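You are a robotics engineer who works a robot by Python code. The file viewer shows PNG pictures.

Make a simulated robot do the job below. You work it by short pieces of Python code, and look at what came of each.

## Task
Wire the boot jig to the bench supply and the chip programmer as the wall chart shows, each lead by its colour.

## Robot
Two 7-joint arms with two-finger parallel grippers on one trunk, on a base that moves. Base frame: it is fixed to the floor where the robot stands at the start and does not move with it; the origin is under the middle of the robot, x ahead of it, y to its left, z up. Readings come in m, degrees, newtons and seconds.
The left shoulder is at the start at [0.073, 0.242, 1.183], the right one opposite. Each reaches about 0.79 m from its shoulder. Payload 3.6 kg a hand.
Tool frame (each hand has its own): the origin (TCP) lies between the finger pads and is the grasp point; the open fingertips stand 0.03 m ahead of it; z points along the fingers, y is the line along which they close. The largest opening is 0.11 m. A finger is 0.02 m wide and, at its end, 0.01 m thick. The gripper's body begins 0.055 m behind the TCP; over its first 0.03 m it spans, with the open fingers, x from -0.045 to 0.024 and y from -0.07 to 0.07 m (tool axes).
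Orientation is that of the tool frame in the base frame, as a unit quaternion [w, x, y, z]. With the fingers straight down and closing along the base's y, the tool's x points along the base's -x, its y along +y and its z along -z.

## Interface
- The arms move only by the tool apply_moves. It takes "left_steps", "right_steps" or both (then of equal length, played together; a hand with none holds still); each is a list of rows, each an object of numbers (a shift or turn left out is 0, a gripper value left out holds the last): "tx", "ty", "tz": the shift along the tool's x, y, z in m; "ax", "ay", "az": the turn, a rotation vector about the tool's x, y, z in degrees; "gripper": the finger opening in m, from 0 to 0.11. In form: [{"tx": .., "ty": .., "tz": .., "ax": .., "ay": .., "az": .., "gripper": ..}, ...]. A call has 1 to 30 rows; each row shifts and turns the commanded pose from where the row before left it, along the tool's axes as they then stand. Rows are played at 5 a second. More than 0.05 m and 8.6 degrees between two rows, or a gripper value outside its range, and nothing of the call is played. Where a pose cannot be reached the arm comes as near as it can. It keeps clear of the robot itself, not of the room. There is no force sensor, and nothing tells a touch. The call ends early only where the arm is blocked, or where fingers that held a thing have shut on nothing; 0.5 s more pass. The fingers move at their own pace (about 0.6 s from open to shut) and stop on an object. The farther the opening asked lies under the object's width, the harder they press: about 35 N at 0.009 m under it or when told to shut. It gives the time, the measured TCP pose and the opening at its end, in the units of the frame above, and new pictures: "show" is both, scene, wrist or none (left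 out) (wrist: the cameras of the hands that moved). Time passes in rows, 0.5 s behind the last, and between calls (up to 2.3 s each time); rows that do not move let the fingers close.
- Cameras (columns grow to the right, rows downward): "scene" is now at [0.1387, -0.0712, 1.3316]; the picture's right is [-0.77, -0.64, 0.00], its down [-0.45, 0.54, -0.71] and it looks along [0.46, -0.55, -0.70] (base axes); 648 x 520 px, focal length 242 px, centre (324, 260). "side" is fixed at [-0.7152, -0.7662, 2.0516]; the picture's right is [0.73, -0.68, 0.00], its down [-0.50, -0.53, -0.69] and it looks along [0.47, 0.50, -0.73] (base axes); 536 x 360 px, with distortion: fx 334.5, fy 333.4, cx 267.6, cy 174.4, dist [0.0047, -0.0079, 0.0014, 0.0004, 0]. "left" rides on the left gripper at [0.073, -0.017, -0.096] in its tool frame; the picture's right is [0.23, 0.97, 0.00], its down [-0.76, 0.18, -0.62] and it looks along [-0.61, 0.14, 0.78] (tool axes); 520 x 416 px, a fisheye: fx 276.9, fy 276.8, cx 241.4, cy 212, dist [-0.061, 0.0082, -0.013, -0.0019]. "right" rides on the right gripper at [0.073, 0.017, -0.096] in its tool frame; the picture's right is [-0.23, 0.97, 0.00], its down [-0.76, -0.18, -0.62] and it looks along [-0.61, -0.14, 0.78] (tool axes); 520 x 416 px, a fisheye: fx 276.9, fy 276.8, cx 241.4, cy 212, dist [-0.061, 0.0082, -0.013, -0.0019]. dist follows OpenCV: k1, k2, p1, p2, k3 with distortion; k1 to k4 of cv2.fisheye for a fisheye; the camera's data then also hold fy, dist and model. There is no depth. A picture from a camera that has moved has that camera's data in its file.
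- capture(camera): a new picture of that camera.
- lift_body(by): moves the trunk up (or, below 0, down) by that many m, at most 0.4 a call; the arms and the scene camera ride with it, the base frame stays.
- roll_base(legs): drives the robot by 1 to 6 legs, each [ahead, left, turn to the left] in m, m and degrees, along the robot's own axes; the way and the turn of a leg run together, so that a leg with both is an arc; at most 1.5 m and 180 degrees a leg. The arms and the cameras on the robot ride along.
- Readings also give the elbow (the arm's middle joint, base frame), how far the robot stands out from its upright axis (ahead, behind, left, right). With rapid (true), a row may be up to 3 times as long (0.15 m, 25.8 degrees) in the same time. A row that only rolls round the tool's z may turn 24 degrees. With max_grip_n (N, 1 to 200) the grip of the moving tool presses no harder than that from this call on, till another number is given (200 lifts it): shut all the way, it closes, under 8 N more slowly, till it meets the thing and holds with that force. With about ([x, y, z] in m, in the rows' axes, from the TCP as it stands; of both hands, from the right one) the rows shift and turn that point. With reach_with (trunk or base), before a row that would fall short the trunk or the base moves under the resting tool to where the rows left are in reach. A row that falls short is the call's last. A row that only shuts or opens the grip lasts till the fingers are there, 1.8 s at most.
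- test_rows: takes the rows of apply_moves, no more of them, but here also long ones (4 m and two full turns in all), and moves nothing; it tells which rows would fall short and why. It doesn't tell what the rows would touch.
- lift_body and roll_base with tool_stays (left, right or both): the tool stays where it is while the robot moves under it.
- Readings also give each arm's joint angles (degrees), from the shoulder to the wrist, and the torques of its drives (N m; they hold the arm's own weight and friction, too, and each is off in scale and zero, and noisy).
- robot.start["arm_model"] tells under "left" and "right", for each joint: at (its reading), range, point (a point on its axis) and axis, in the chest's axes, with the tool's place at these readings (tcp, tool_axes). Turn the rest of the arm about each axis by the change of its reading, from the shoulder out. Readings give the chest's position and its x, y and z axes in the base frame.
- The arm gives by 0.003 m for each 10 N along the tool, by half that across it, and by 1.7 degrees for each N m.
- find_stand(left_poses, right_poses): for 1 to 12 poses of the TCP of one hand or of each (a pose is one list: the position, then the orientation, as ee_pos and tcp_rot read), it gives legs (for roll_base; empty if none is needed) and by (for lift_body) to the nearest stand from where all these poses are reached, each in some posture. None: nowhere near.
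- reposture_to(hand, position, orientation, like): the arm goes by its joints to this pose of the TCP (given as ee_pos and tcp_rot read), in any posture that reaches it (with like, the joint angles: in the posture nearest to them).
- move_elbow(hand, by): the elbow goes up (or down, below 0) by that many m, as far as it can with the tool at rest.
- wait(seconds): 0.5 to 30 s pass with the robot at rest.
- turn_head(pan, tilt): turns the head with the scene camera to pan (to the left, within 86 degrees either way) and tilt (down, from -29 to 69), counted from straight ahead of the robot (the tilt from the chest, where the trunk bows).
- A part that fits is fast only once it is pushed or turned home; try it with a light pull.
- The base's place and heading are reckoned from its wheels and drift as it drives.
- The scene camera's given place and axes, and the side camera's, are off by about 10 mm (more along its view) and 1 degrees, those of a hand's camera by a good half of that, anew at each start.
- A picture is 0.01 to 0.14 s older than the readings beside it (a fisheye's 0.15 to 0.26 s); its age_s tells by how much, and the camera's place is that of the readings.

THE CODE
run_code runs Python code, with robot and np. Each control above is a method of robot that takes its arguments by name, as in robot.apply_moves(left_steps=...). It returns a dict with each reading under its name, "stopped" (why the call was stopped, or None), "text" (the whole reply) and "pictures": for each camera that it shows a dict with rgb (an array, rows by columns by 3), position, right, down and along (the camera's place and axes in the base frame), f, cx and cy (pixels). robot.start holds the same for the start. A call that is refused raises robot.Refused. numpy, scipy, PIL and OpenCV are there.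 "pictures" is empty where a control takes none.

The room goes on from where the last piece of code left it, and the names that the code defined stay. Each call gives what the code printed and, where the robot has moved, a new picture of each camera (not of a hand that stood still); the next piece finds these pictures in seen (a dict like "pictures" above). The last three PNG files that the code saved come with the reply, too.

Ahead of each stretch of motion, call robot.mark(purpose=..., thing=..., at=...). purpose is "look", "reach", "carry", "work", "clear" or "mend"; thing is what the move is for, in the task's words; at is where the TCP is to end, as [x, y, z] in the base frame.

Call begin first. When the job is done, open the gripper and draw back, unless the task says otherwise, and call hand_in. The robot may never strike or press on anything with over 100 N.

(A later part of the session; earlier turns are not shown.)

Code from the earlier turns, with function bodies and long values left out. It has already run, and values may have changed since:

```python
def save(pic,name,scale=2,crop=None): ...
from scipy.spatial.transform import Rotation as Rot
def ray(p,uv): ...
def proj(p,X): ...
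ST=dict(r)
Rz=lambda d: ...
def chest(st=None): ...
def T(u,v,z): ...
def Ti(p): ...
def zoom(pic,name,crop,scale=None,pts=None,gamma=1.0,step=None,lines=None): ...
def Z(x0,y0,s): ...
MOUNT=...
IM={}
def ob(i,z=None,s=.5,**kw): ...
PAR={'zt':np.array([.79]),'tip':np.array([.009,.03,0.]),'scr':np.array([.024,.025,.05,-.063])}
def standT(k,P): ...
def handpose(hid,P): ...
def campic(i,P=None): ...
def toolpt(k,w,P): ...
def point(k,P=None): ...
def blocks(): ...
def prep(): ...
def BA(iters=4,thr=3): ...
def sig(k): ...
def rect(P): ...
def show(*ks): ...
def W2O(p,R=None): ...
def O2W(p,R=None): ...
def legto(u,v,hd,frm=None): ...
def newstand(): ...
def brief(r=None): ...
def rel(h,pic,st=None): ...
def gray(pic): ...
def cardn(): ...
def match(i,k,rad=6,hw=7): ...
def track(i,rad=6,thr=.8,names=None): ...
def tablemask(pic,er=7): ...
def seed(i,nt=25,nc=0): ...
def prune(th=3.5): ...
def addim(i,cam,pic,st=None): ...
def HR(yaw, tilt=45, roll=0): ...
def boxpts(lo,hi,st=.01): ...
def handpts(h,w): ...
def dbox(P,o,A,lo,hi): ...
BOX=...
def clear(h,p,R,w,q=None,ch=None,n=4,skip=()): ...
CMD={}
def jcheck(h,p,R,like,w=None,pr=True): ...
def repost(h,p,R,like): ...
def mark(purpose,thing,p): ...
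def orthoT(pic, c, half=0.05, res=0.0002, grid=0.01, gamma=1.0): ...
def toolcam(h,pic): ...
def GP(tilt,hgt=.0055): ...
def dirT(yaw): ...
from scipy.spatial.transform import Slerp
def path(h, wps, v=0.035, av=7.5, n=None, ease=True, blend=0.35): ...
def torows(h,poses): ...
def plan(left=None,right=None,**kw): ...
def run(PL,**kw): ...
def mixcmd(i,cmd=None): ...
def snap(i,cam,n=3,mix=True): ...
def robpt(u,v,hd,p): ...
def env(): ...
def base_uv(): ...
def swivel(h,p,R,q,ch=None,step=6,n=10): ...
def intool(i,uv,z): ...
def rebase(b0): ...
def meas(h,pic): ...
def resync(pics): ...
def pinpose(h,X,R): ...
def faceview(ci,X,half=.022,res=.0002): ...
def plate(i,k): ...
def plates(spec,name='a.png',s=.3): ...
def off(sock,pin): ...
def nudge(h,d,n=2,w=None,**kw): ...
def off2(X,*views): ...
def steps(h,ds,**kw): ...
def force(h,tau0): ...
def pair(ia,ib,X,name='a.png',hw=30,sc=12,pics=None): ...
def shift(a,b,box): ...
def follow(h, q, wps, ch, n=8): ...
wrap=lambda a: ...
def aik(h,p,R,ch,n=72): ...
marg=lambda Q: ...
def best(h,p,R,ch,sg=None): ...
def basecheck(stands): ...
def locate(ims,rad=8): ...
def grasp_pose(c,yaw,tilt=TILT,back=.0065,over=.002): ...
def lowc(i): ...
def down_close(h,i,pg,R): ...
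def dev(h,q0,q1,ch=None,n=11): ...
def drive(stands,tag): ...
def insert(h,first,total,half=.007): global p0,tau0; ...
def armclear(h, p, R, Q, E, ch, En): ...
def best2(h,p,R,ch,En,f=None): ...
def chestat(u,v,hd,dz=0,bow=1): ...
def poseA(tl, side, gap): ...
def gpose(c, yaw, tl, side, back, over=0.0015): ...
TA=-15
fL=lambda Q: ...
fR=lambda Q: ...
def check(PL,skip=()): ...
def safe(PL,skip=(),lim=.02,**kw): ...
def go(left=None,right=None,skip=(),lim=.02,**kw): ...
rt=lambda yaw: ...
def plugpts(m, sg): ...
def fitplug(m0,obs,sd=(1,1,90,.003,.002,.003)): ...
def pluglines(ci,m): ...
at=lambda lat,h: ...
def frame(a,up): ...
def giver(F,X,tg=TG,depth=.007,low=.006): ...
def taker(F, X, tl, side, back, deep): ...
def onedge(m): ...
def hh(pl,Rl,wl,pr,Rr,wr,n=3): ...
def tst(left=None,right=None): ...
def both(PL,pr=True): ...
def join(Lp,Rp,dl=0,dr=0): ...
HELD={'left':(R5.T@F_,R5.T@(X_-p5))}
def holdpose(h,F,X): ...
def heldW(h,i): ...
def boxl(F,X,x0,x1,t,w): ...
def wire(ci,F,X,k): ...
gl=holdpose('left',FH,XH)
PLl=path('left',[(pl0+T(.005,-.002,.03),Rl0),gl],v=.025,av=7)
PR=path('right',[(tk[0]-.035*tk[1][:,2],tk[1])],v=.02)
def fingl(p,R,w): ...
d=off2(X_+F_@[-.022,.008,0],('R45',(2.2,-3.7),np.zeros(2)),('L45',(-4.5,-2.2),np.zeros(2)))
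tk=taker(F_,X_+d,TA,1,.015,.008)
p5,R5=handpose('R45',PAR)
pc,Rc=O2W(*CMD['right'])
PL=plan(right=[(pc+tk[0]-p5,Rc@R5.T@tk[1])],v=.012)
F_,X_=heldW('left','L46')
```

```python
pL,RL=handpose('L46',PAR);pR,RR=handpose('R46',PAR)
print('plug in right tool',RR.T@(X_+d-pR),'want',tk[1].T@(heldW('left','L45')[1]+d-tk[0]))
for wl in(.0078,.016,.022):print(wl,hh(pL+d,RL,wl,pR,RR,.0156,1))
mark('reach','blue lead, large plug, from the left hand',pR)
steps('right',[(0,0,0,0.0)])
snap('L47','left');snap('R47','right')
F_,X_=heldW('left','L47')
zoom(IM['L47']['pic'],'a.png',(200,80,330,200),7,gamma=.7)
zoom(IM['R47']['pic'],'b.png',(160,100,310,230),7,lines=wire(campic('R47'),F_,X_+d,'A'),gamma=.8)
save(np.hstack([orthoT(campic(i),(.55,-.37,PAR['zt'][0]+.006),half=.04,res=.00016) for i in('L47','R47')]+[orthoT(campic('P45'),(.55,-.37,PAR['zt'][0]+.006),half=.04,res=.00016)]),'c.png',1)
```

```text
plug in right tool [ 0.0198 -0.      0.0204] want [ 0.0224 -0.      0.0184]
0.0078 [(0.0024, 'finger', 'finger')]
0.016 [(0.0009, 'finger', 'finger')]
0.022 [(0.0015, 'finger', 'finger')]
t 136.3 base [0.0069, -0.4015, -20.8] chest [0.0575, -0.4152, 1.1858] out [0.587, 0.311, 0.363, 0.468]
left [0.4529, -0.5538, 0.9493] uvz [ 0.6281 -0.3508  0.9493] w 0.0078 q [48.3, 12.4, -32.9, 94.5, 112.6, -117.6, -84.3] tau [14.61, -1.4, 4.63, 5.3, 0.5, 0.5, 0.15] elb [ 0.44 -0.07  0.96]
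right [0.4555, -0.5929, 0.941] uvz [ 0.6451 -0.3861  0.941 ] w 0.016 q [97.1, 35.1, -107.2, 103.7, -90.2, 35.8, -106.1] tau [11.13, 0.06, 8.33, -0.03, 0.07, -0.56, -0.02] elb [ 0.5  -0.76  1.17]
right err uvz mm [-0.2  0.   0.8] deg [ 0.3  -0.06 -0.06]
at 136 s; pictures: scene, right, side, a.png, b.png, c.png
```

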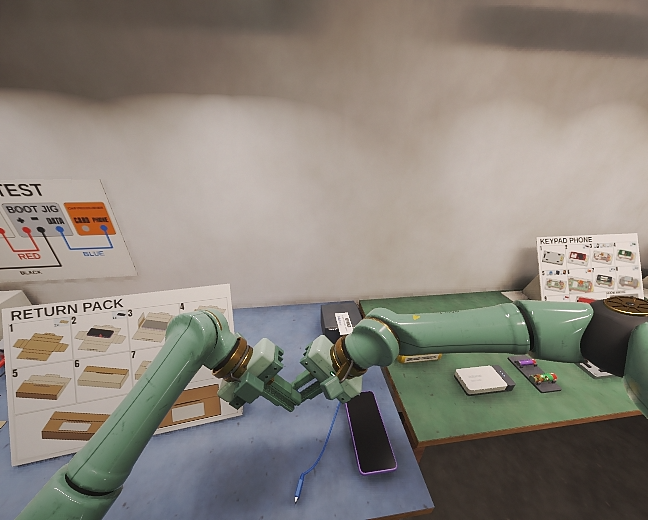

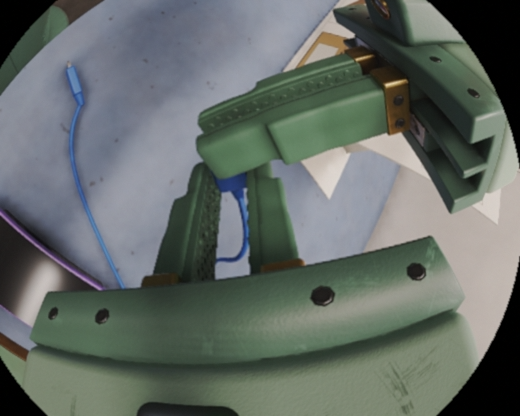

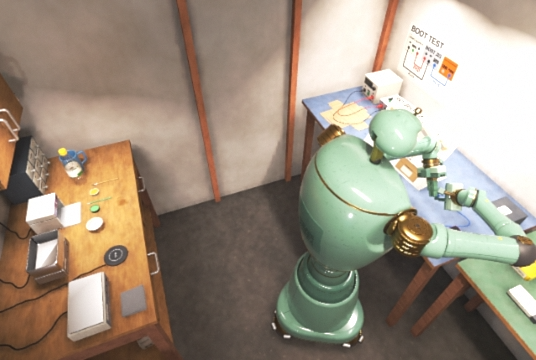

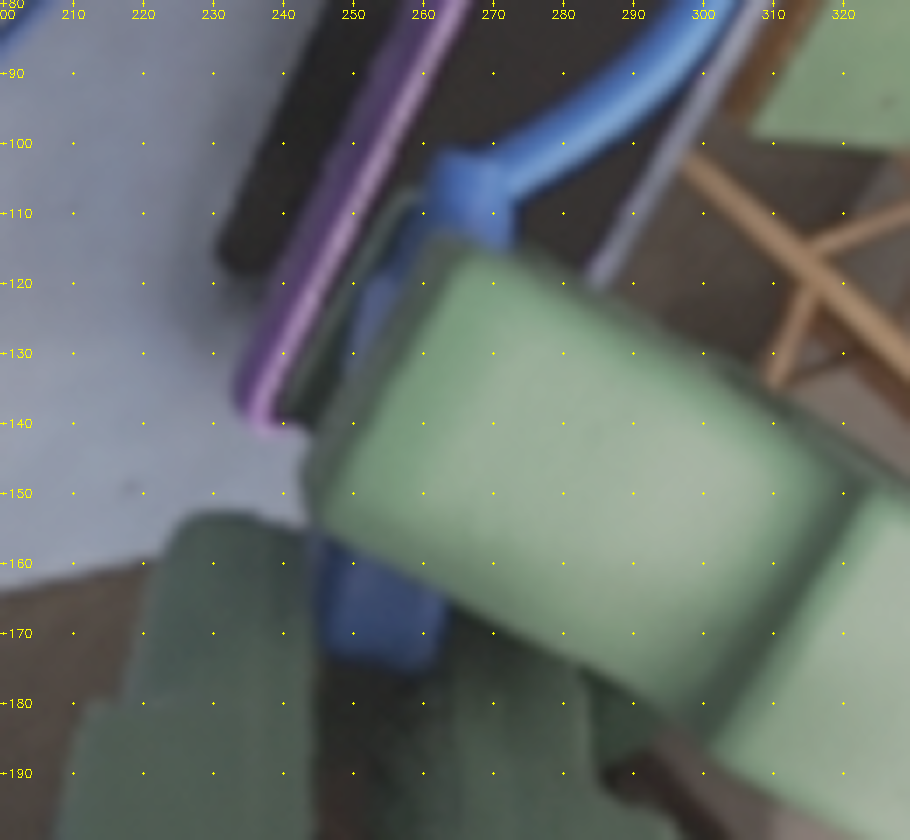

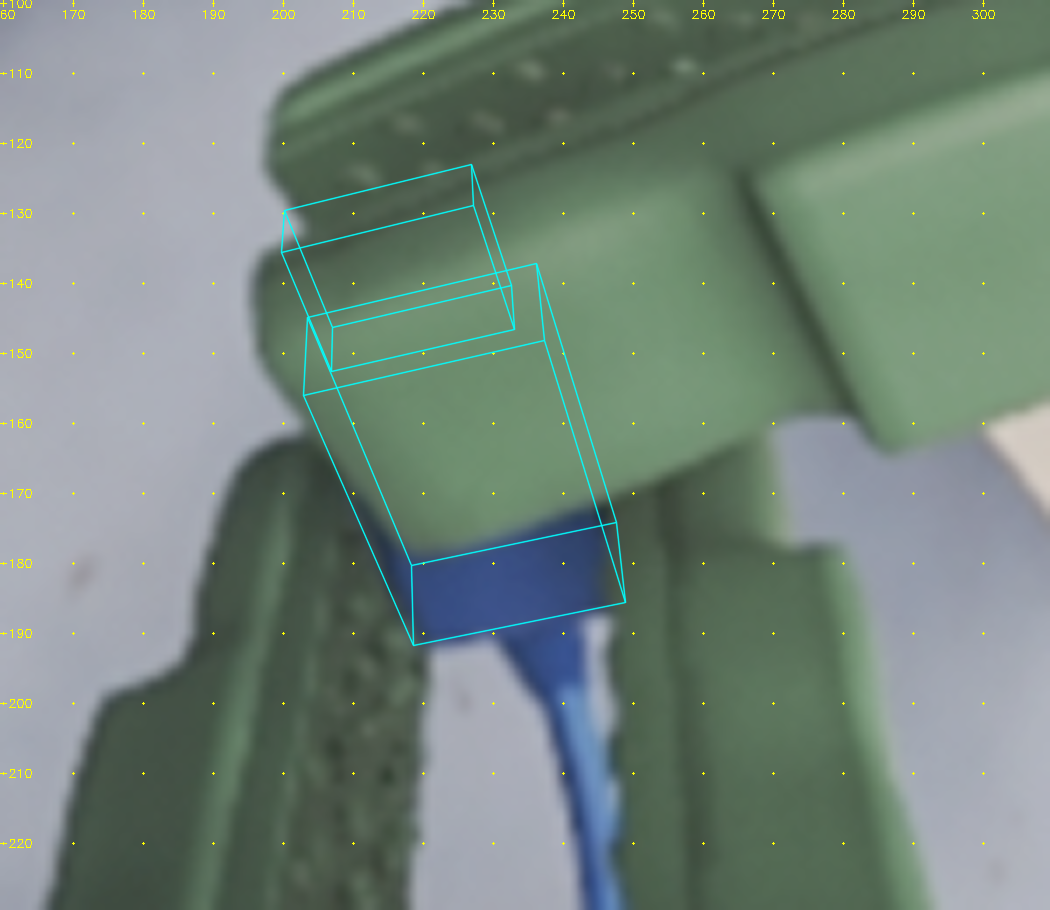

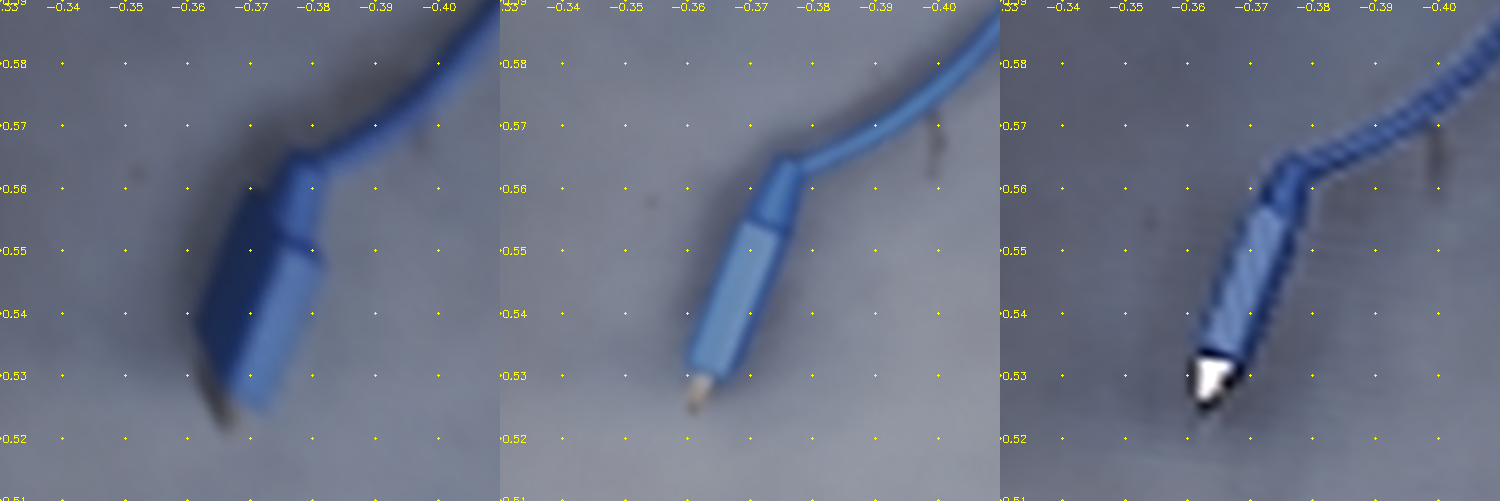

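```python
ci=campic('L47')
def onpl(ci,uv,F,X,ax,val):
    o=F.T@(ci['position']-X);r=F.T@ray(ci,uv);return o+r*(val-o[ax])/r[ax]
z=Z(200,80,7)
for uv in[(335,537),(445,595),(600,675),(690,722)]:print([(1000*onpl(ci,z(*uv),F_,X_,2,zz)).round(1) for zz in(.015,.018)])
print('front face top edge',1000*onpl(ci,z(380,668),F_,X_,2,.0075))
for n in['pP','pC','pTL','pTR','pRL','pRR','jD']:print(n,Ti(point(n)))
print([k for k in PAR if k.startswith('x_') or k.startswith('p_')][:80]); print(BOX)
```

```text
[array([-10.3,  -5.2,  15. ]), array([-11.1,  -5.6,  18. ])]
[array([-8.1,  2.8, 15. ]), array([-9. ,  2.2, 18. ])]
[array([-5.1, 14.4, 15. ]), array([-6.1, 13.5, 18. ])]
[array([-3.3, 21.6, 15. ]), array([-4.3, 20.5, 18. ])]
front face top edge [0.2963 1.1483 7.5   ]
pP [0.8937 0.1111 0.8395]
pC [0.8936 0.1626 0.8395]
pTL [0.8956 0.1896 0.8711]
pTR [0.8936 0.0856 0.8764]
pRL [0.982  0.1891 0.8734]
pRR [0.9819 0.0811 0.873 ]
jD [0.8946 0.2757 0.8385]
['p_tFL', 'p_bFL', 'p_bFR', 'p_bR1', 'p_bR2', 'p_bL1', 'p_bL2', 'p_bI1', 'p_bI2', 'p_d1', 'p_d2', 'p_d3', 'p_cBL', 'p_cTL', 'p_sTL', 'p_sM', 'p_cTR', 'p_cBR', 'p_f1', 'p_f2', 'p_f3', 'p_f4', 'p_k1', 'p_k2', 'p_r1', 'p_r2', 'p_b1', 'p_d6', 'p_d7', 'p_pr1', 'p_pr2', 'p_w1', 'p_w2', 'p_w3', 'p_w4', 'p_jP', 'p_cRR', 'p_tFR', 'p_d4', 'p_S0', 'p_S1', 'p_S2', 'p_S3', 'p_S4', 'p_S5', 'p_S6', 'p_S7', 'p_S8', 'p_S9', 'p_S10', 'p_S11', 'p_S12', 'p_S13', 'p_S15', 'p_S16', 'p_S17', 'p_S18', 'p_S19', 'p_S21', 'p_S22', 'p_S23', 'p_S24', 'p_S25', 'p_S26', 'p_S27', 'p_S28', 'p_S29', 'p_S30', 'p_S31', 'p_S32', 'p_S33', 'p_S34', 'p_S35', 'p_S36', 'p_S37', 'p_C38', 'p_C39', 'p_C40', 'p_C41', 'p_C42']
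{'supply': ([0.894, 0.45, 0.79], [1.085, 0.6, 0.937]), 'jig': ([0.894, 0.241, 0.79], [1.003, 0.411, 0.872]), 'prog': ([0.894, 0.081, 0.79], [0.982, 0.19, 0.872]), 'knob': ([0.878, 0.465, 0.885], [0.894, 0.495, 0.915]), 'redS': ([0.855, 0.475, 0.83], [0.895, 0.488, 0.845]), 'redJ': ([0.855, 0.375, 0.83], [0.895, 0.388, 0.845]), 'blkS': ([0.855, 0.565, 0.83], [0.895, 0.578, 0.845]), 'blkJ': ([0.855, 0.33, 0.83], [0.895, 0.343, 0.845])}
at 136 s; pictures: none, as the robot has not moved
```

```python
dd=Ti(F_@[-.004,-.0007,0])
mark('mend','blue lead, large plug: grip 4 mm farther back',pR+T(*dd))
steps('right',[(0,0,0,.022),tuple(dd),(0,0,0),(0,0,0,0.0)])
snap('L48','left');snap('R48','right')
F_,X_=heldW('left','L48')
zoom(IM['L48']['pic'],'a.png',(200,80,330,200),7,gamma=.7)
zoom(IM['R48']['pic'],'b.png',(160,100,310,230),7,lines=wire(campic('R48'),F_,X_+d,'A'),gamma=.8)
```

```text
t 137.8 base [0.0069, -0.4015, -20.8] chest [0.0575, -0.4152, 1.1858] out [0.587, 0.311, 0.363, 0.468]
left [0.4528, -0.5537, 0.9494] uvz [ 0.628  -0.3507  0.9494] w 0.0078 q [48.3, 12.5, -32.9, 94.6, 112.6, -117.6, -84.2] tau [14.29, -0.74, 4.69, 5.17, 0.41, 0.57, 0.21] elb [ 0.44 -0.07  0.96]
right [0.4584, -0.5946, 0.9391] uvz [ 0.6485 -0.3866  0.9391] w 0.016 q [96.6, 34.9, -106.8, 102.6, -89.2, 36.1, -107.5] tau [11.84, -0.32, 8.4, 0.46, 0.05, -0.56, 0.04] elb [ 0.51 -0.76  1.17]
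right err uvz mm [-0.5 -0.5  0.8] deg [ 0.31 -0.05  0.22]
at 138 s; pictures: scene, right, side, a.png, b.png
```

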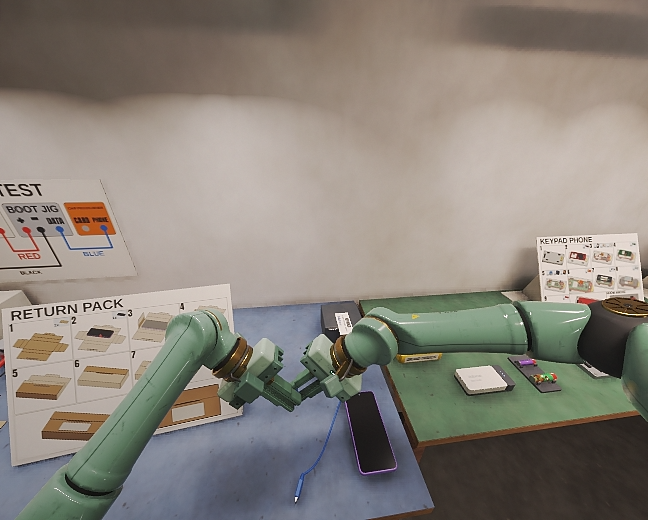

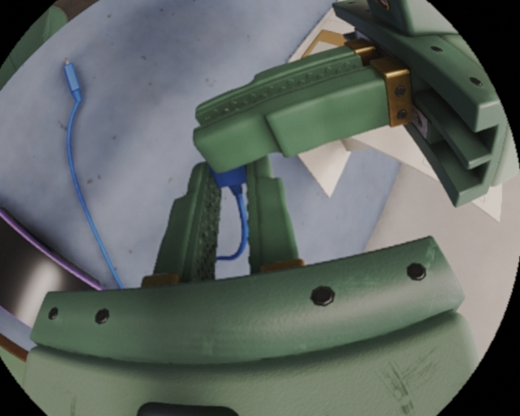

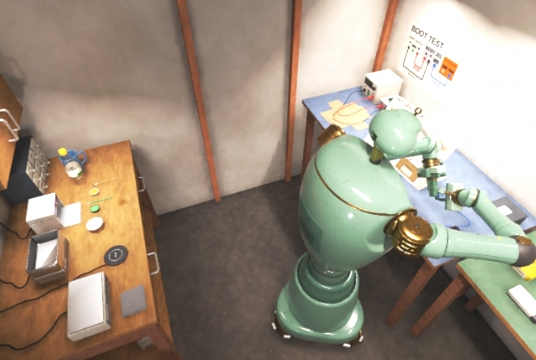

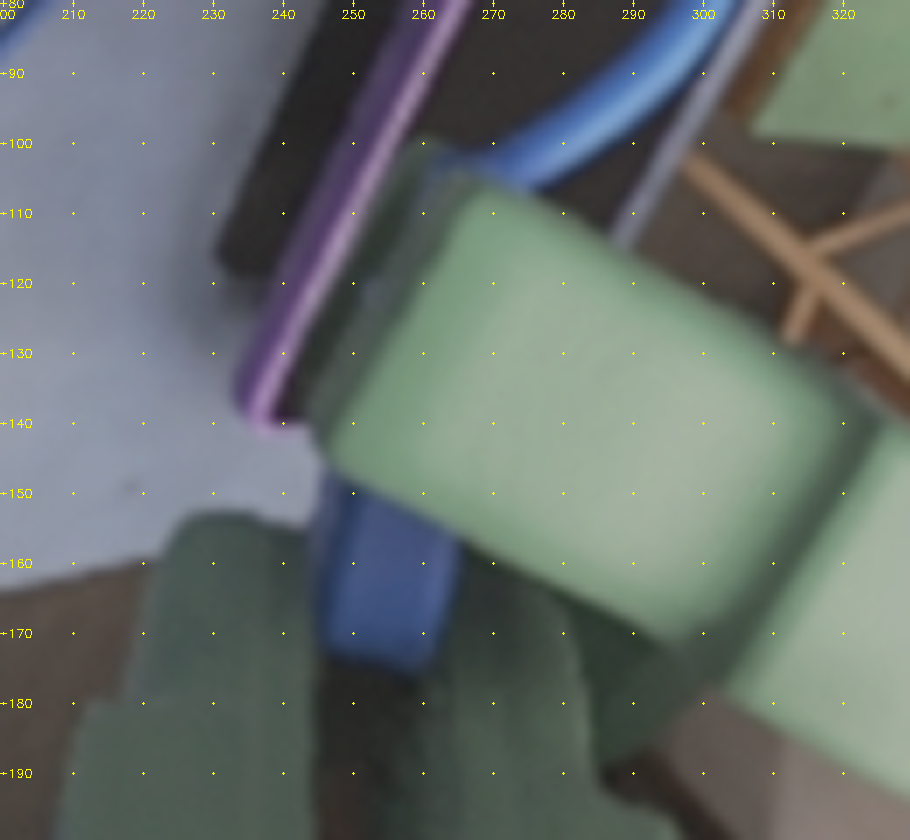

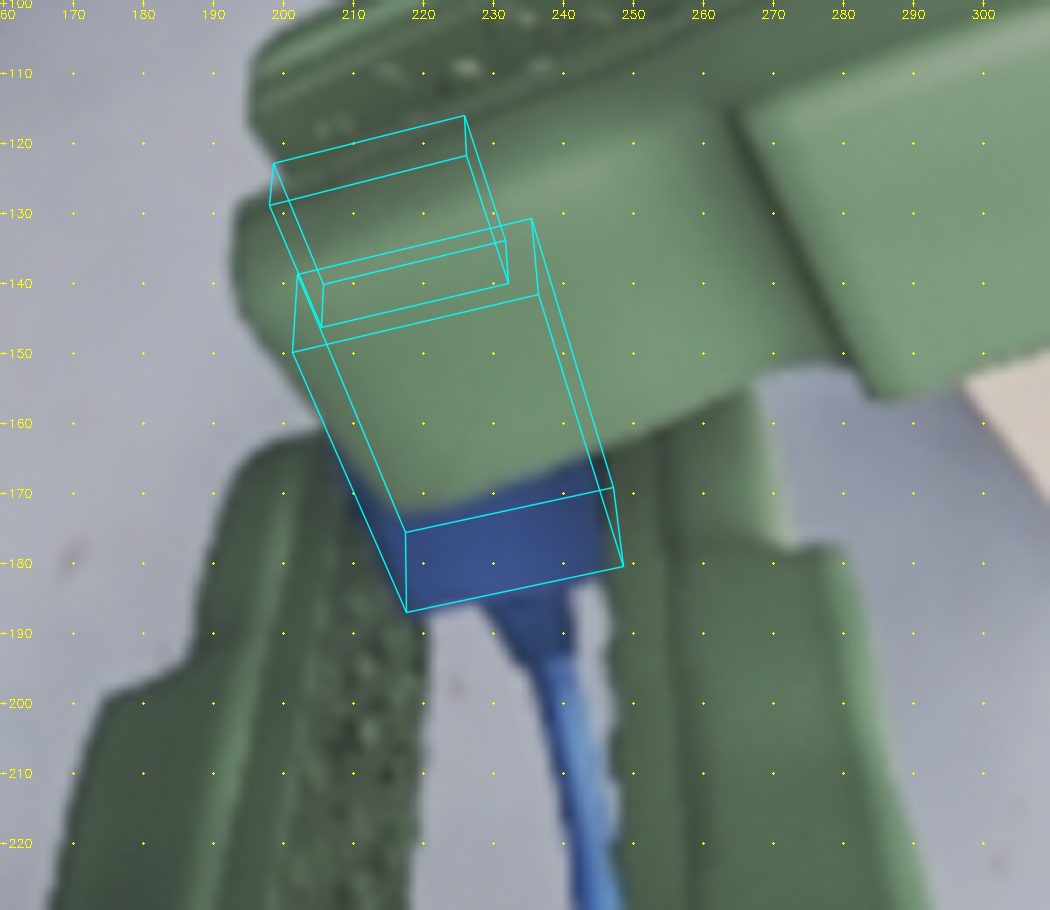

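```python
pR,RR=handpose('R48',PAR);HELD['right']=(RR.T@F_,RR.T@(X_+d-pR));print(HELD['right'])
FA_,XA_=F_,X_
pl0,Rl0=O2W(*CMD['left']);b=Ti(-.012*Rl0[:,2]+.001*F_[:,0])
mark('clear','blue lead, large plug',pl0+2.5*T(*b))
steps('left',[(0,0,0,.026),tuple(b*.5),tuple(b),tuple(b)])
snap('L49','left',5);snap('R49','right',5)
F_,X_=heldW('right','R49')
zoom(IM['L49']['pic'],'a.png',(200,70,310,180),8,gamma=.7,lines=wire(campic('L49'),F_,X_-d,'A'))
zoom(IM['R49']['pic'],'b.png',(170,100,280,210),8,lines=wire(campic('R49'),F_,X_,'A'),gamma=.8)
save(np.hstack([zoom(IM['L49']['pic'],None,(215,100,285,180),10,gamma=.7),zoom(IM['R49']['pic'],None,(185,110,255,190),10,gamma=.7)]),'c.png',1)
```

```text
(array([[ 0.9664, -0.257 ,  0.0011],
       [ 0.0005,  0.0059,  1.    ],
       [-0.257 , -0.9664,  0.0058]]), array([ 0.0232, -0.0004,  0.019 ]))
t 139.3 base [0.0068, -0.4015, -20.8] chest [0.0575, -0.4152, 1.1858] out [0.59, 0.311, 0.384, 0.468]
left [0.4629, -0.5374, 0.9729] uvz [ 0.6313 -0.3318  0.9729] w 0.0259 q [51.1, 16.1, -32.8, 96.0, 118.1, -118.9, -81.8] tau [14.76, -0.95, 4.4, 4.56, 0.58, 0.68, 0.13] elb [ 0.44 -0.05  0.98]
right [0.4583, -0.5948, 0.9389] uvz [ 0.6484 -0.3868  0.9389] w 0.016 q [96.6, 34.9, -106.9, 102.6, -89.2, 36.2, -107.5] tau [11.98, -0.66, 8.74, 0.23, 0.06, -0.69, 0.01] elb [ 0.51 -0.76  1.17]
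left err uvz mm [-0.5 -0.8  0.5] deg [-0.06 -0.26 -0.24]
at 139 s; pictures: scene, left, side, a.png, b.png, c.png
```

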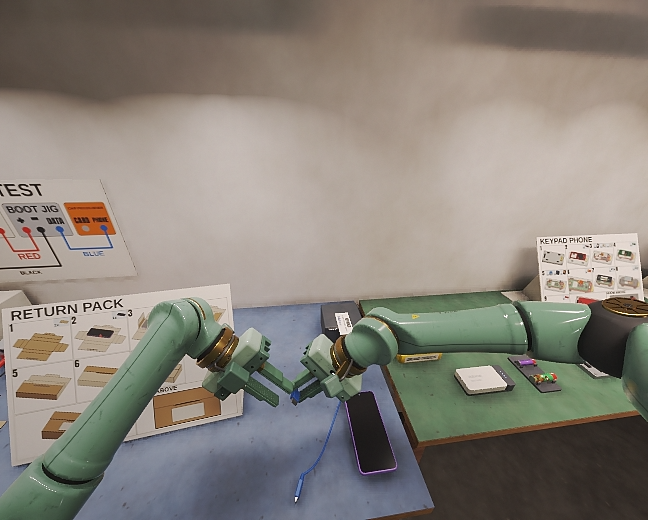

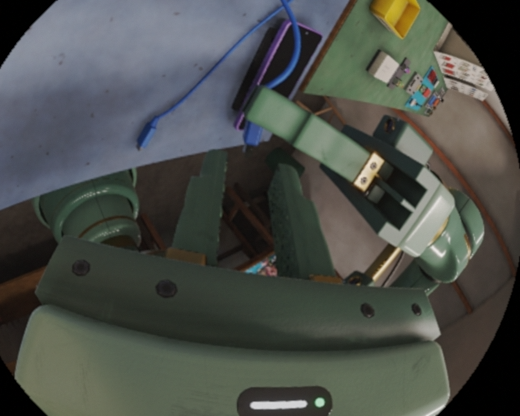

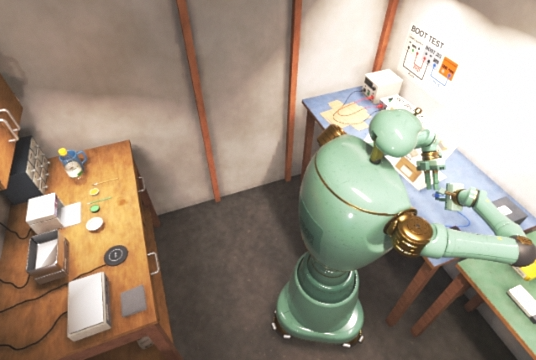

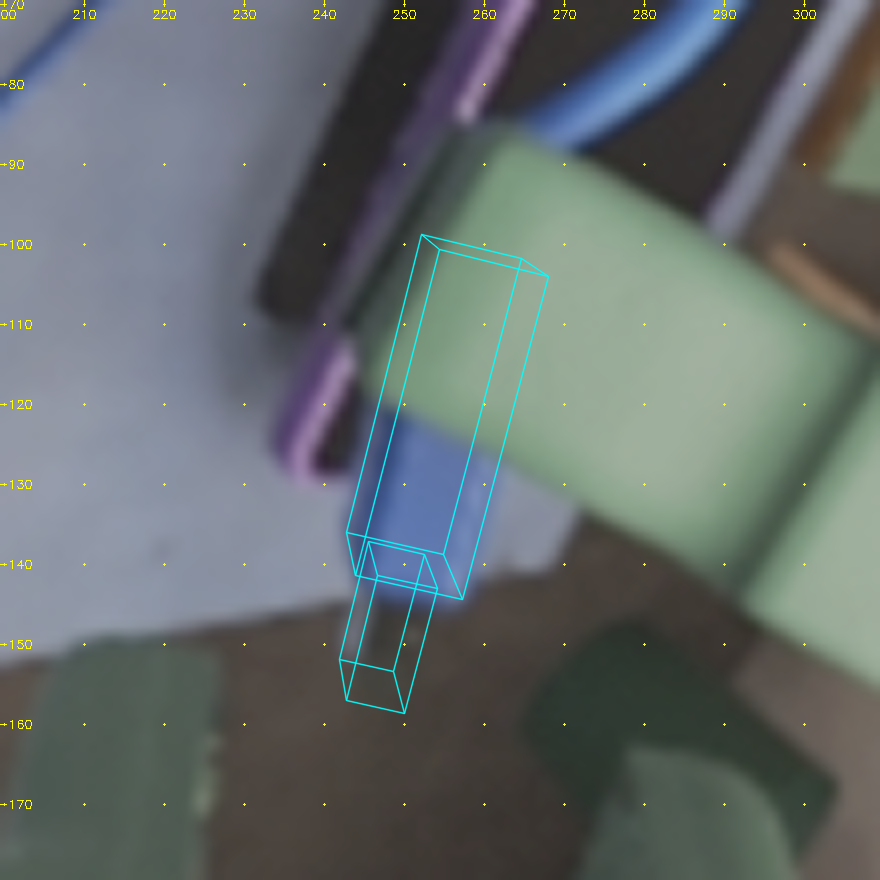

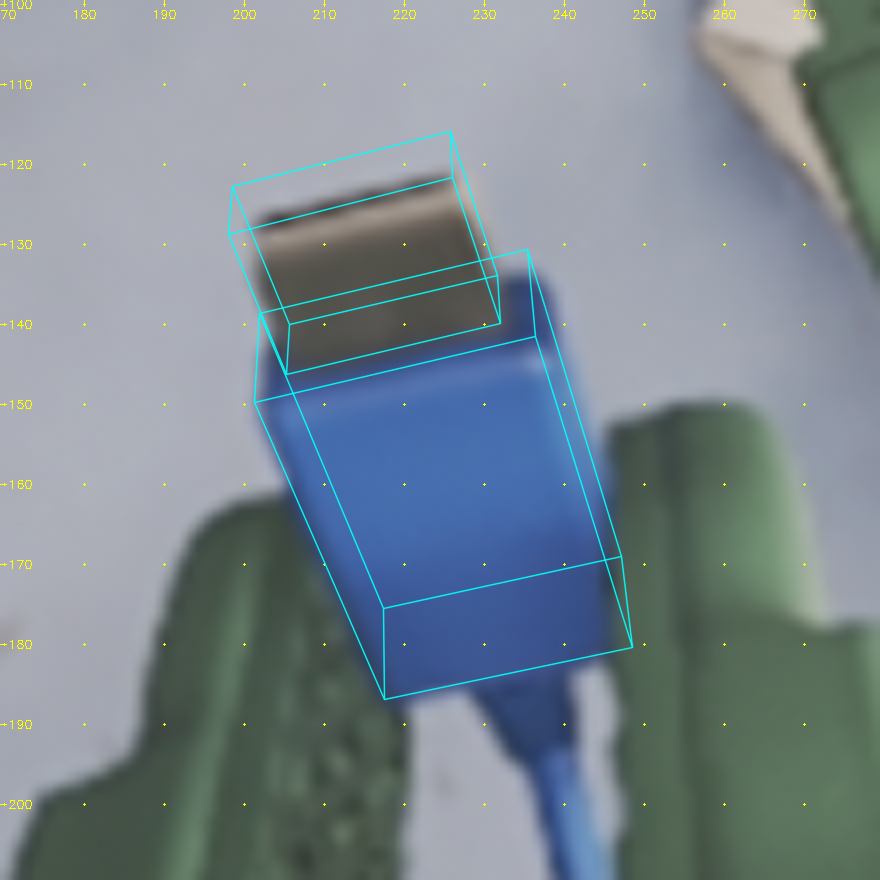

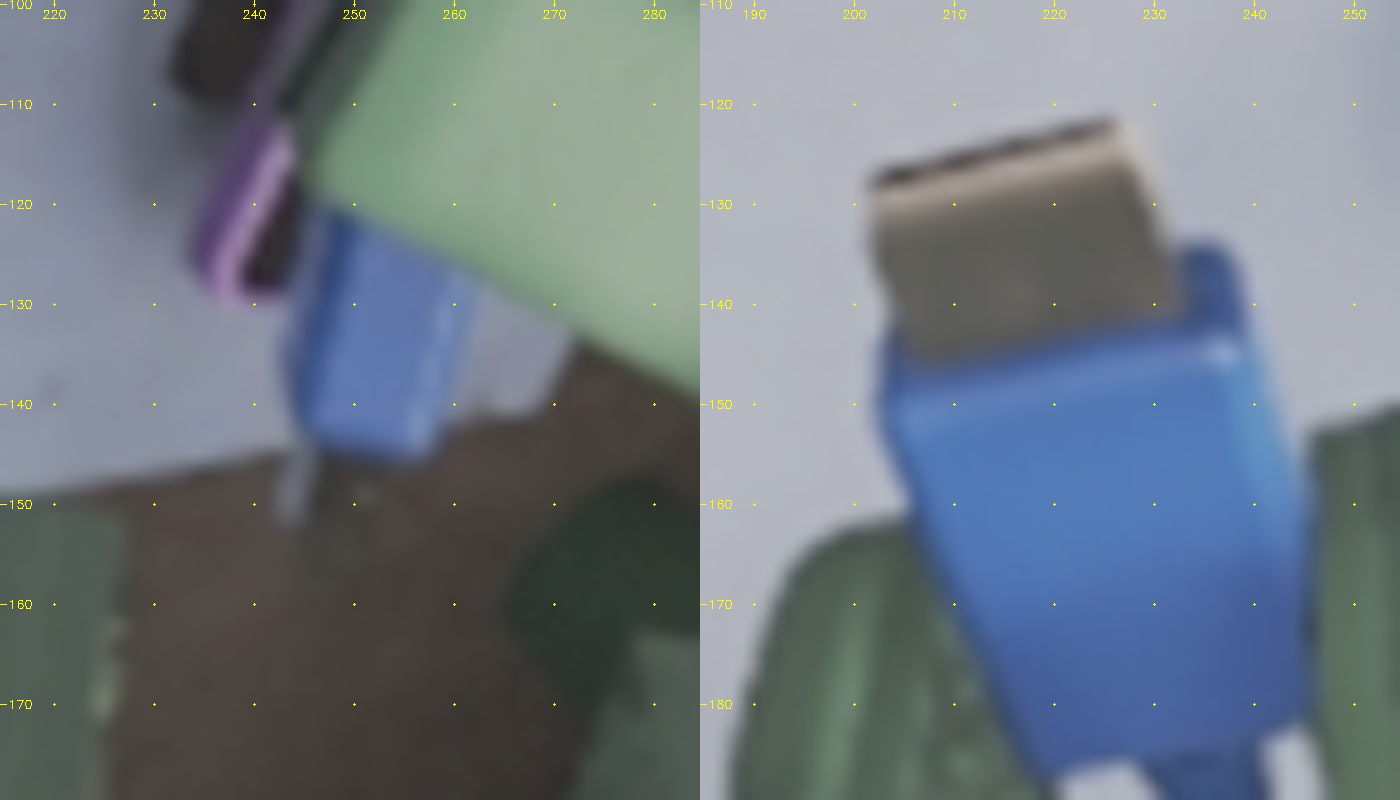

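```python
mC=np.array([.5436,-.3696,158.5,.024,.0065,.012])
pg,Rg=giver(*onedge(mC),depth=.008,low=.004)
pr0,Rr0=O2W(*CMD['right']);pl0,Rl0=O2W(*CMD['left'])
for tg in[(.68,-.50,1.0),(.68,-.53,1.02),(.70,-.48,1.04),(.66,-.5,1.06)]:
  for rz in(0,-30):
    print(tg,rz,hh(pg+[0,0,.025],Rg,.026,T(*tg),Rz(rz)@Rr0,.016,2),follow('right',ST['right_joint angles'],[(T(*tg),Rz(rz)@Rr0)],chest()))
S2=(.31,.05,38);ch2=chestat(*S2);En=env()
for tcpv in[(.74,.29,.90),(.76,.27,.89),(.72,.27,.91),(.78,.26,.88)]:
  for yw,tl in[(-50,40),(-50,55),(-35,50),(-60,50)]:
    p,R=T(*tcpv),HR(yw,tl);cam=p+R@MOUNT['left'][0];b_=best2('left',p,R,ch2,En,fL)
    ci=toolcam('left',IM['L49']['pic']);print(tcpv,yw,tl,b_,'cam',Ti(cam).round(2),round(np.linalg.norm(cam-point('pP')),3),proj(ci,(point('pP')-p)@R).round(),clear('left',p,R,.007,n=1),hh(p,R,.007,*poseA(TA,0,.015),.016,1))
```

```text
(0.68, -0.5, 1.0) 0 [(0.1071, 'cam', 'finger'), (0.1569, 'cam', 'body')] (array([ 100.3992,   50.4674, -100.7693,  100.0082,  -74.5634,   53.0383, -135.8548]), 0, 36, 38)
(0.68, -0.5, 1.0) -30 [(0.1141, 'wrist', 'cam'), (0.1187, 'cam', 'finger')] (array([ 107.907 ,   52.5722, -110.3092,  115.8225, -115.1866,   39.3121,  -65.6378]), 0, 28, 34)
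(0.68, -0.53, 1.02) 0 [(0.1333, 'cam', 'finger'), (0.1883, 'wrist', 'finger')] (array([ 102.6062,   54.4715, -100.1023,   99.8237,  -72.7207,   58.0644, -140.8219]), 0, 31, 38)
(0.68, -0.53, 1.02) -30 [(0.1427, 'wrist', 'cam'), (0.1435, 'cam', 'finger')] (array([ 111.0585,   57.6148, -110.2795,  116.1629, -106.7532,   40.9748,  -75.552 ]), 0, 28, 35)
(0.7, -0.48, 1.04) 0 [(0.1178, 'cam', 'finger'), (0.1657, 'wrist', 'cam')] (array([ 104.2193,   45.7273,  -98.9984,   95.2165,  -73.5159,   57.6193, -135.0119]), 0, 37, 39)
(0.7, -0.48, 1.04) -30 [(0.1204, 'cam', 'finger'), (0.121, 'wrist', 'cam')] (array([ 112.6275,   47.8035, -108.829 ,  111.3787, -107.8164,   42.4409,  -69.0845]), 0, 33, 36)
(0.66, -0.5, 1.06) 0 [(0.1167, 'cam', 'finger'), (0.163, 'wrist', 'finger')] (array([ 108.1375,   53.3897,  -99.8417,  105.881 ,  -74.7678,   57.8655, -130.7767]), 0, 37, 38)
(0.66, -0.5, 1.06) -30 [(0.1173, 'cam', 'finger'), (0.1231, 'wrist', 'cam')] (array([ 116.6063,   55.1618, -108.7697,  121.1521, -109.5414,   46.0756,  -67.4465]), 0, 23, 36)
(0.74, 0.29, 0.9) -50 40 (np.float64(16.8), 17, np.float64(0.121), array([ 101.,   12., -119.,   88.,  124.,  -28.,  155.]), array([0.44, 0.51, 1.18])) cam [0.75 0.31 1.02] 0.302 [[276. -22.]] [(0.072, 'finger', 'table')] [(0.136, 'finger', 'body')]
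(0.74, 0.29, 0.9) -50 55 (np.float64(23.7), 24, np.float64(0.103), array([ 78.,  22., -94.,  88., 114., -34., 147.]), array([0.39, 0.53, 1.08])) cam [0.73 0.33 1.01] 0.324 [[262.  22.]] [(0.076, 'finger', 'table')] [(0.1302, 'finger', 'body')]
(0.74, 0.29, 0.9) -35 50 (np.float64(14.3), 14, np.float64(0.098), array([  90.,   20., -108.,   97.,   69.,  -24., -155.]), array([0.4 , 0.53, 1.13])) cam [0.73 0.32 1.02] 0.32 [[319.  27.]] [(0.074, 'finger', 'table')] [(0.1296, 'finger', 'body')]
(0.74, 0.29, 0.9) -60 50 (np.float64(34.1), 34, np.float64(0.11), array([ 83.,  18., -97.,  81., 130., -45., 135.]), array([0.41, 0.52, 1.1 ])) cam [0.74 0.32 1.02] 0.315 [[229.   1.]] [(0.074, 'finger', 'table')] [(0.1308, 'finger', 'body')]
(0.76, 0.27, 0.89) -50 40 (np.float64(16.3), 16, np.float64(0.143), array([ 100.,    6., -121.,   82.,  128.,  -26.,  152.]), array([0.46, 0.48, 1.18])) cam [0.77 0.29 1.01] 0.274 [[278. -13.]] [(0.062, 'finger', 'table')] [(0.1151, 'finger', 'body')]
(0.76, 0.27, 0.89) -50 55 (np.float64(24.3), 24, np.float64(0.122), array([ 76.,  17., -93.,  83., 112., -34., 147.]), array([0.4 , 0.51, 1.07])) cam [0.75 0.31 1.  ] 0.296 [[264.  29.]] [(0.066, 'finger', 'table')] [(0.1084, 'finger', 'body')]
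(0.76, 0.27, 0.89) -35 50 (np.float64(15.6), 16, np.float64(0.117), array([  87.,   15., -106.,   92.,   69.,  -26., -156.]), array([0.42, 0.51, 1.11])) cam [0.75 0.3  1.01] 0.291 [[319.  34.]] [(0.06, 'body', 'card')] [(0.1084, 'finger', 'body')]
(0.76, 0.27, 0.89) -60 50 (np.float64(35.5), 35, np.float64(0.132), array([ 81.,  13., -96.,  75., 128., -45., 135.]), array([0.43, 0.5 , 1.09])) cam [0.76 0.3  1.01] 0.286 [[232.   8.]] [(0.064, 'finger', 'table')] [(0.11, 'finger', 'body')]
(0.72, 0.27, 0.91) -50 40 (np.float64(8.0), 8, np.float64(0.132), array([ 109.,    9., -127.,   95.,  124.,  -18.,  158.]), array([0.45, 0.5 , 1.22])) cam [0.73 0.29 1.03] 0.306 [[247. -21.]] [(0.065, 'finger', 'card')] [(0.1306, 'finger', 'body')]
(0.72, 0.27, 0.91) -50 55 (np.float64(15.4), 15, np.float64(0.095), array([ 82.,  23., -99.,  96., 106., -28., 157.]), array([0.38, 0.54, 1.1 ])) cam [0.71 0.31 1.02] 0.328 [[235.  24.]] [(0.062, 'finger', 'card')] [(0.1253, 'finger', 'body')]
(0.72, 0.27, 0.91) -35 50 (np.float64(22.2), 22, np.float64(0.096), array([  82.,   23.,  -99.,  104.,   64.,  -36., -150.]), array([0.38, 0.54, 1.09])) cam [0.71 0.3  1.03] 0.324 [[293.  22.]] [(0.068, 'finger', 'card')] [(0.1273, 'finger', 'body')]
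(0.72, 0.27, 0.91) -60 50 (np.float64(28.7), 29, np.float64(0.102), array([ 84.,  20., -98.,  89., 122., -42., 143.]), array([0.4 , 0.53, 1.1 ])) cam [0.72 0.3  1.03] 0.318 [[201.   7.]] [(0.061, 'finger', 'card')] [(0.1256, 'finger', 'body')]
(0.78, 0.26, 0.88) -50 40 (np.float64(18.9), 19, np.float64(0.125), array([  97.,    2., -119.,   75.,  131.,  -29.,  150.]), array([0.47, 0.47, 1.16])) cam [0.79 0.28 1.  ] 0.253 [[289.  -5.]] [(0.052, 'finger', 'table')] [(0.0977, 'cam', 'body')]
(0.78, 0.26, 0.88) -50 55 (np.float64(25.7), 26, np.float64(0.135), array([ 72.,  12., -87.,  76., 110., -39., 146.]), array([0.42, 0.48, 1.04])) cam [0.77 0.3  0.99] 0.274 [[274.  34.]] [(0.056, 'finger', 'table')] [(0.0971, 'finger', 'body')]
(0.78, 0.26, 0.88) -35 50 (np.float64(11.8), 12, np.float64(0.128), array([  88.,   10., -109.,   85.,   72.,  -22., -158.]), array([0.44, 0.49, 1.11])) cam [0.77 0.29 1.  ] 0.269 [[327.  42.]] [(0.046, 'body', 'card')] [(0.0982, 'finger', 'body')]
(0.78, 0.26, 0.88) -60 50 (np.float64(30.8), 31, np.float64(0.148), array([ 77.,   8., -90.,  68., 125., -50., 136.]), array([0.44, 0.47, 1.07])) cam [0.78 0.29 1.  ] 0.265 [[243.  13.]] [(0.054, 'finger', 'table')] [(0.1005, 'finger', 'body')]
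at 139 s; pictures: none, as the robot has not moved
```

```python
rng=np.random.default_rng(0);ciL=toolcam('left',IM['L49']['pic']);res=[];pA,RA=poseA(TA,0,.015)
for k in range(5000):
    c=(rng.uniform(.74,.85),rng.uniform(.2,.3),rng.uniform(.85,.92));yw,tl,ro=rng.uniform(-80,-10),rng.uniform(50,90),rng.uniform(-20,20)
    p,R=T(*c),HR(yw,tl,ro);cam=p+R@MOUNT['left'][0];dv=Ti(point('pP')-cam);uv=proj(ciL,(point('pP')-p)@R)[0]
    if not(130<uv[0]<400 and 55<uv[1]<150) or 235<uv[0]<325:continue
    b_=best2('left',p,R,ch2,En,fL)
    if b_[0]<15:continue
    cl=clear('left',p,R,.007,n=1)[0]
    if cl[0]<.03:continue
    res.append((round(np.linalg.norm(dv),3),np.round(c,3).tolist(),round(yw),round(tl),round(ro),'el',round(np.degrees(np.arcsin(-dv[2]/np.linalg.norm(dv)))),'az',round(np.degrees(np.arctan2(dv[1],dv[0]))),uv.round().tolist(),b_[1],b_[3].tolist(),cl,hh(p,R,.007,pA,RA,.016,1)[0][0]))
res.sort(key=lambda r:r[0]);print(len(res))
for r in res[:25]:print(r)
```

```text
735
(np.float64(0.222), [0.81, 0.209, 0.86], -57, 66, -13, 'el', 33, 'az', -64, [231.0, 67.0], 19, [66.0, -4.0, -79.0, 47.0, 142.0, -55.0, 123.0], (0.031, 'body', 'table'), 0.0569)
(np.float64(0.224), [0.817, 0.202, 0.887], -57, 60, -19, 'el', 41, 'az', -70, [219.0, 80.0], 16, [73.0, -7.0, -86.0, 45.0, 146.0, -59.0, 134.0], (0.037, 'body', 'card'), 0.0462)
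(np.float64(0.226), [0.8, 0.208, 0.865], -74, 59, 13, 'el', 38, 'az', -50, [188.0, 72.0], 21, [71.0, -2.0, -88.0, 52.0, 141.0, -53.0, 99.0], (0.035, 'finger', 'foot'), 0.0583)
(np.float64(0.229), [0.807, 0.21, 0.889], -57, 53, -13, 'el', 44, 'az', -66, [223.0, 58.0], 20, [77.0, -3.0, -91.0, 53.0, 140.0, -56.0, 138.0], (0.032, 'body', 'card'), 0.0549)
(np.float64(0.229), [0.819, 0.201, 0.893], -76, 56, 12, 'el', 48, 'az', -54, [203.0, 98.0], 16, [77.0, -7.0, -89.0, 46.0, 144.0, -59.0, 104.0], (0.03, 'cam', 'card'), 0.0397)
(np.float64(0.23), [0.805, 0.203, 0.873], -72, 62, 15, 'el', 39, 'az', -50, [197.0, 90.0], 21, [69.0, -2.0, -84.0, 54.0, 138.0, -52.0, 98.0], (0.038, 'cam', 'card'), 0.0512)
(np.float64(0.232), [0.8, 0.205, 0.896], -73, 54, -4, 'el', 47, 'az', -59, [175.0, 72.0], 16, [78.0, -7.0, -89.0, 45.0, 147.0, -69.0, 122.0], (0.036, 'body', 'card'), 0.0478)
(np.float64(0.236), [0.813, 0.207, 0.888], -63, 66, -5, 'el', 40, 'az', -63, [211.0, 95.0], 19, [68.0, -4.0, -79.0, 48.0, 141.0, -59.0, 118.0], (0.04, 'body', 'card'), 0.0498)
(np.float64(0.24), [0.803, 0.213, 0.885], -63, 58, 13, 'el', 42, 'az', -49, [226.0, 77.0], 26, [73.0, 3.0, -89.0, 66.0, 124.0, -39.0, 117.0], (0.032, 'body', 'card'), 0.0568)
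(np.float64(0.241), [0.772, 0.205, 0.872], -76, 70, -2, 'el', 34, 'az', -54, [139.0, 80.0], 19, [63.0, -4.0, -71.0, 47.0, 143.0, -76.0, 112.0], (0.048, 'body', 'table'), 0.0755)
(np.float64(0.244), [0.825, 0.213, 0.884], -52, 79, -20, 'el', 30, 'az', -67, [234.0, 134.0], 19, [58.0, -4.0, -67.0, 48.0, 144.0, -52.0, 119.0], (0.033, 'body', 'table'), 0.0413)
(np.float64(0.244), [0.793, 0.202, 0.892], -68, 69, -4, 'el', 39, 'az', -57, [176.0, 100.0], 21, [66.0, -2.0, -75.0, 52.0, 142.0, -63.0, 116.0], (0.04, 'body', 'card'), 0.0476)
(np.float64(0.244), [0.797, 0.227, 0.886], -79, 54, 7, 'el', 42, 'az', -56, [180.0, 61.0], 19, [76.0, -4.0, -86.0, 47.0, 143.0, -68.0, 109.0], (0.051, 'cam', 'card'), 0.0657)
(np.float64(0.245), [0.775, 0.216, 0.877], -77, 60, 5, 'el', 38, 'az', -51, [150.0, 67.0], 22, [69.0, -1.0, -79.0, 54.0, 139.0, -68.0, 112.0], (0.049, 'finger', 'foot'), 0.0756)
(np.float64(0.245), [0.782, 0.218, 0.87], -69, 72, -11, 'el', 30, 'az', -61, [174.0, 68.0], 19, [61.0, -4.0, -66.0, 44.0, 143.0, -75.0, 119.0], (0.035, 'body', 'table'), 0.076)
(np.float64(0.246), [0.823, 0.215, 0.915], -69, 53, 0, 'el', 51, 'az', -64, [219.0, 87.0], 16, [80.0, -7.0, -88.0, 46.0, 141.0, -63.0, 124.0], (0.039, 'body', 'card'), 0.0336)
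(np.float64(0.247), [0.815, 0.247, 0.869], -21, 69, 11, 'el', 33, 'az', -48, [372.0, 117.0], 25, [83.0, 3.0, -118.0, 82.0, -14.0, -35.0, -69.0], (0.03, 'body', 'card'), 0.0842)
(np.float64(0.247), [0.797, 0.223, 0.889], -64, 58, 0, 'el', 41, 'az', -58, [214.0, 63.0], 25, [75.0, 2.0, -88.0, 60.0, 137.0, -51.0, 123.0], (0.045, 'body', 'card'), 0.0625)
(np.float64(0.247), [0.797, 0.209, 0.898], -52, 62, -19, 'el', 39, 'az', -63, [213.0, 80.0], 26, [71.0, 3.0, -85.0, 63.0, 136.0, -48.0, 142.0], (0.032, 'body', 'card'), 0.0466)
(np.float64(0.248), [0.798, 0.221, 0.88], -61, 71, -18, 'el', 32, 'az', -65, [207.0, 79.0], 21, [63.0, -2.0, -71.0, 48.0, 143.0, -65.0, 126.0], (0.041, 'body', 'table'), 0.0624)
(np.float64(0.248), [0.801, 0.245, 0.859], -18, 57, -3, 'el', 32, 'az', -54, [370.0, 97.0], 31, [58.0, 8.0, -79.0, 84.0, 39.0, -41.0, -140.0], (0.031, 'body', 'card'), 0.0901)
(np.float64(0.249), [0.832, 0.263, 0.89], -25, 58, 18, 'el', 41, 'az', -55, [396.0, 110.0], 26, [71.0, 6.0, -90.0, 80.0, 31.0, -36.0, -142.0], (0.031, 'finger', 'jig'), 0.0775)
(np.float64(0.249), [0.792, 0.262, 0.859], -23, 58, 18, 'el', 32, 'az', -46, [387.0, 58.0], 33, [63.0, 11.0, -89.0, 88.0, 22.0, -43.0, -136.0], (0.033, 'finger', 'table'), 0.1073)
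(np.float64(0.249), [0.798, 0.204, 0.892], -77, 68, 17, 'el', 39, 'az', -51, [181.0, 124.0], 19, [66.0, -4.0, -75.0, 49.0, 143.0, -66.0, 93.0], (0.049, 'body', 'card'), 0.0438)
(np.float64(0.25), [0.828, 0.249, 0.876], -42, 65, 13, 'el', 35, 'az', -57, [328.0, 91.0], 26, [54.0, 3.0, -64.0, 69.0, 85.0, -36.0, 136.0], (0.034, 'finger', 'jig'), 0.0773)
at 139 s; pictures: none, as the robot has not moved
```

```python
PR=path('right',[(T(.68,-.495,.99),Rz(-20)@Rr0)],v=.025)
PLl=path('left',[(pg+T(.02,.012,.085),Slerp([0,1],Rot.from_matrix([Rl0,Rg]))(.6).as_matrix()),(pg+[0,0,.022],Rg)],v=.025,av=7)
PL=join(PLl,PR,1,0);assert both(PL)>.008
mark('reach','blue lead, small plug',pg)
safe(PL)
snap('L50','left');snap('R50','right');snap('P50','scene')
zoom(IM['L50']['pic'],'a.png',(180,90,320,230),6,lines=pluglines(campic('L50'),mC),gamma=.8)
save(np.hstack([orthoT(campic(i),(.545,-.37,PAR['zt'][0]+.012),half=.035,res=.0001) for i in('L50','R50')]),'b.png',1)
```

```text
hand-hand [((0.0152, 0), ('finger', 'finger')), ((0.051, 0), ('finger', 'body')), ((0.0571, 0), ('body', 'body')), ((0.0678, 0), ('body', 'cam')), ((0.0815, 0), ('finger', 'cam'))]
left 10 rows; q [  46.   12.  -67.  115.   84. -137.  -74.] err 0 [((0.024, 9), ('finger', 'table')), ((0.056, 0), ('cam', 'card')), ((0.097, 9), ('upper', 'table')), ((0.1, 9), ('body', 'table')), ((0.112, 0), ('body', 'card')), ((0.112, 9), ('fore', 'table'))]
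right 10 rows; q [ 106.   52. -109.  111.  -98.   37.  -89.] err 0 [((0.109, 0), ('finger', 'table')), ((0.138, 0), ('body', 'table')), ((0.151, 0), ('finger', 'card')), ((0.178, 0), ('finger', 'foot')), ((0.196, 0), ('wrist', 'table')), ((0.198, 0), ('body', 'card'))]
t 141.9 base [0.0069, -0.4015, -20.8] chest [0.0578, -0.4161, 1.1867] out [0.552, 0.311, 0.35, 0.542]
left [0.3512, -0.5246, 0.854] uvz [ 0.5229 -0.3617  0.854 ] w 0.0259 q [44.8, 12.3, -66.3, 115.5, 83.9, -138.0, -73.2] tau [10.42, -2.66, 4.39, 5.43, -0.04, 0.1, 0.16] elb [ 0.42 -0.09  0.94]
right [0.4456, -0.7085, 0.9918] uvz [ 0.6791 -0.497   0.9918] w 0.016 q [106.3, 51.7, -109.9, 111.1, -97.2, 37.4, -89.6] tau [10.51, -1.21, 8.83, -0.72, 0.0, -0.81, -0.03] elb [ 0.45 -0.84  1.2 ]
left err uvz mm [-2.1  0.6 -0.1] deg [ 0.13 -0.19  0.02]
right err uvz mm [-0.9 -2.   1.8] deg [ 0.28  0.15 -0.01]
at 142 s; pictures: scene, right, left, side, a.png, b.png
```

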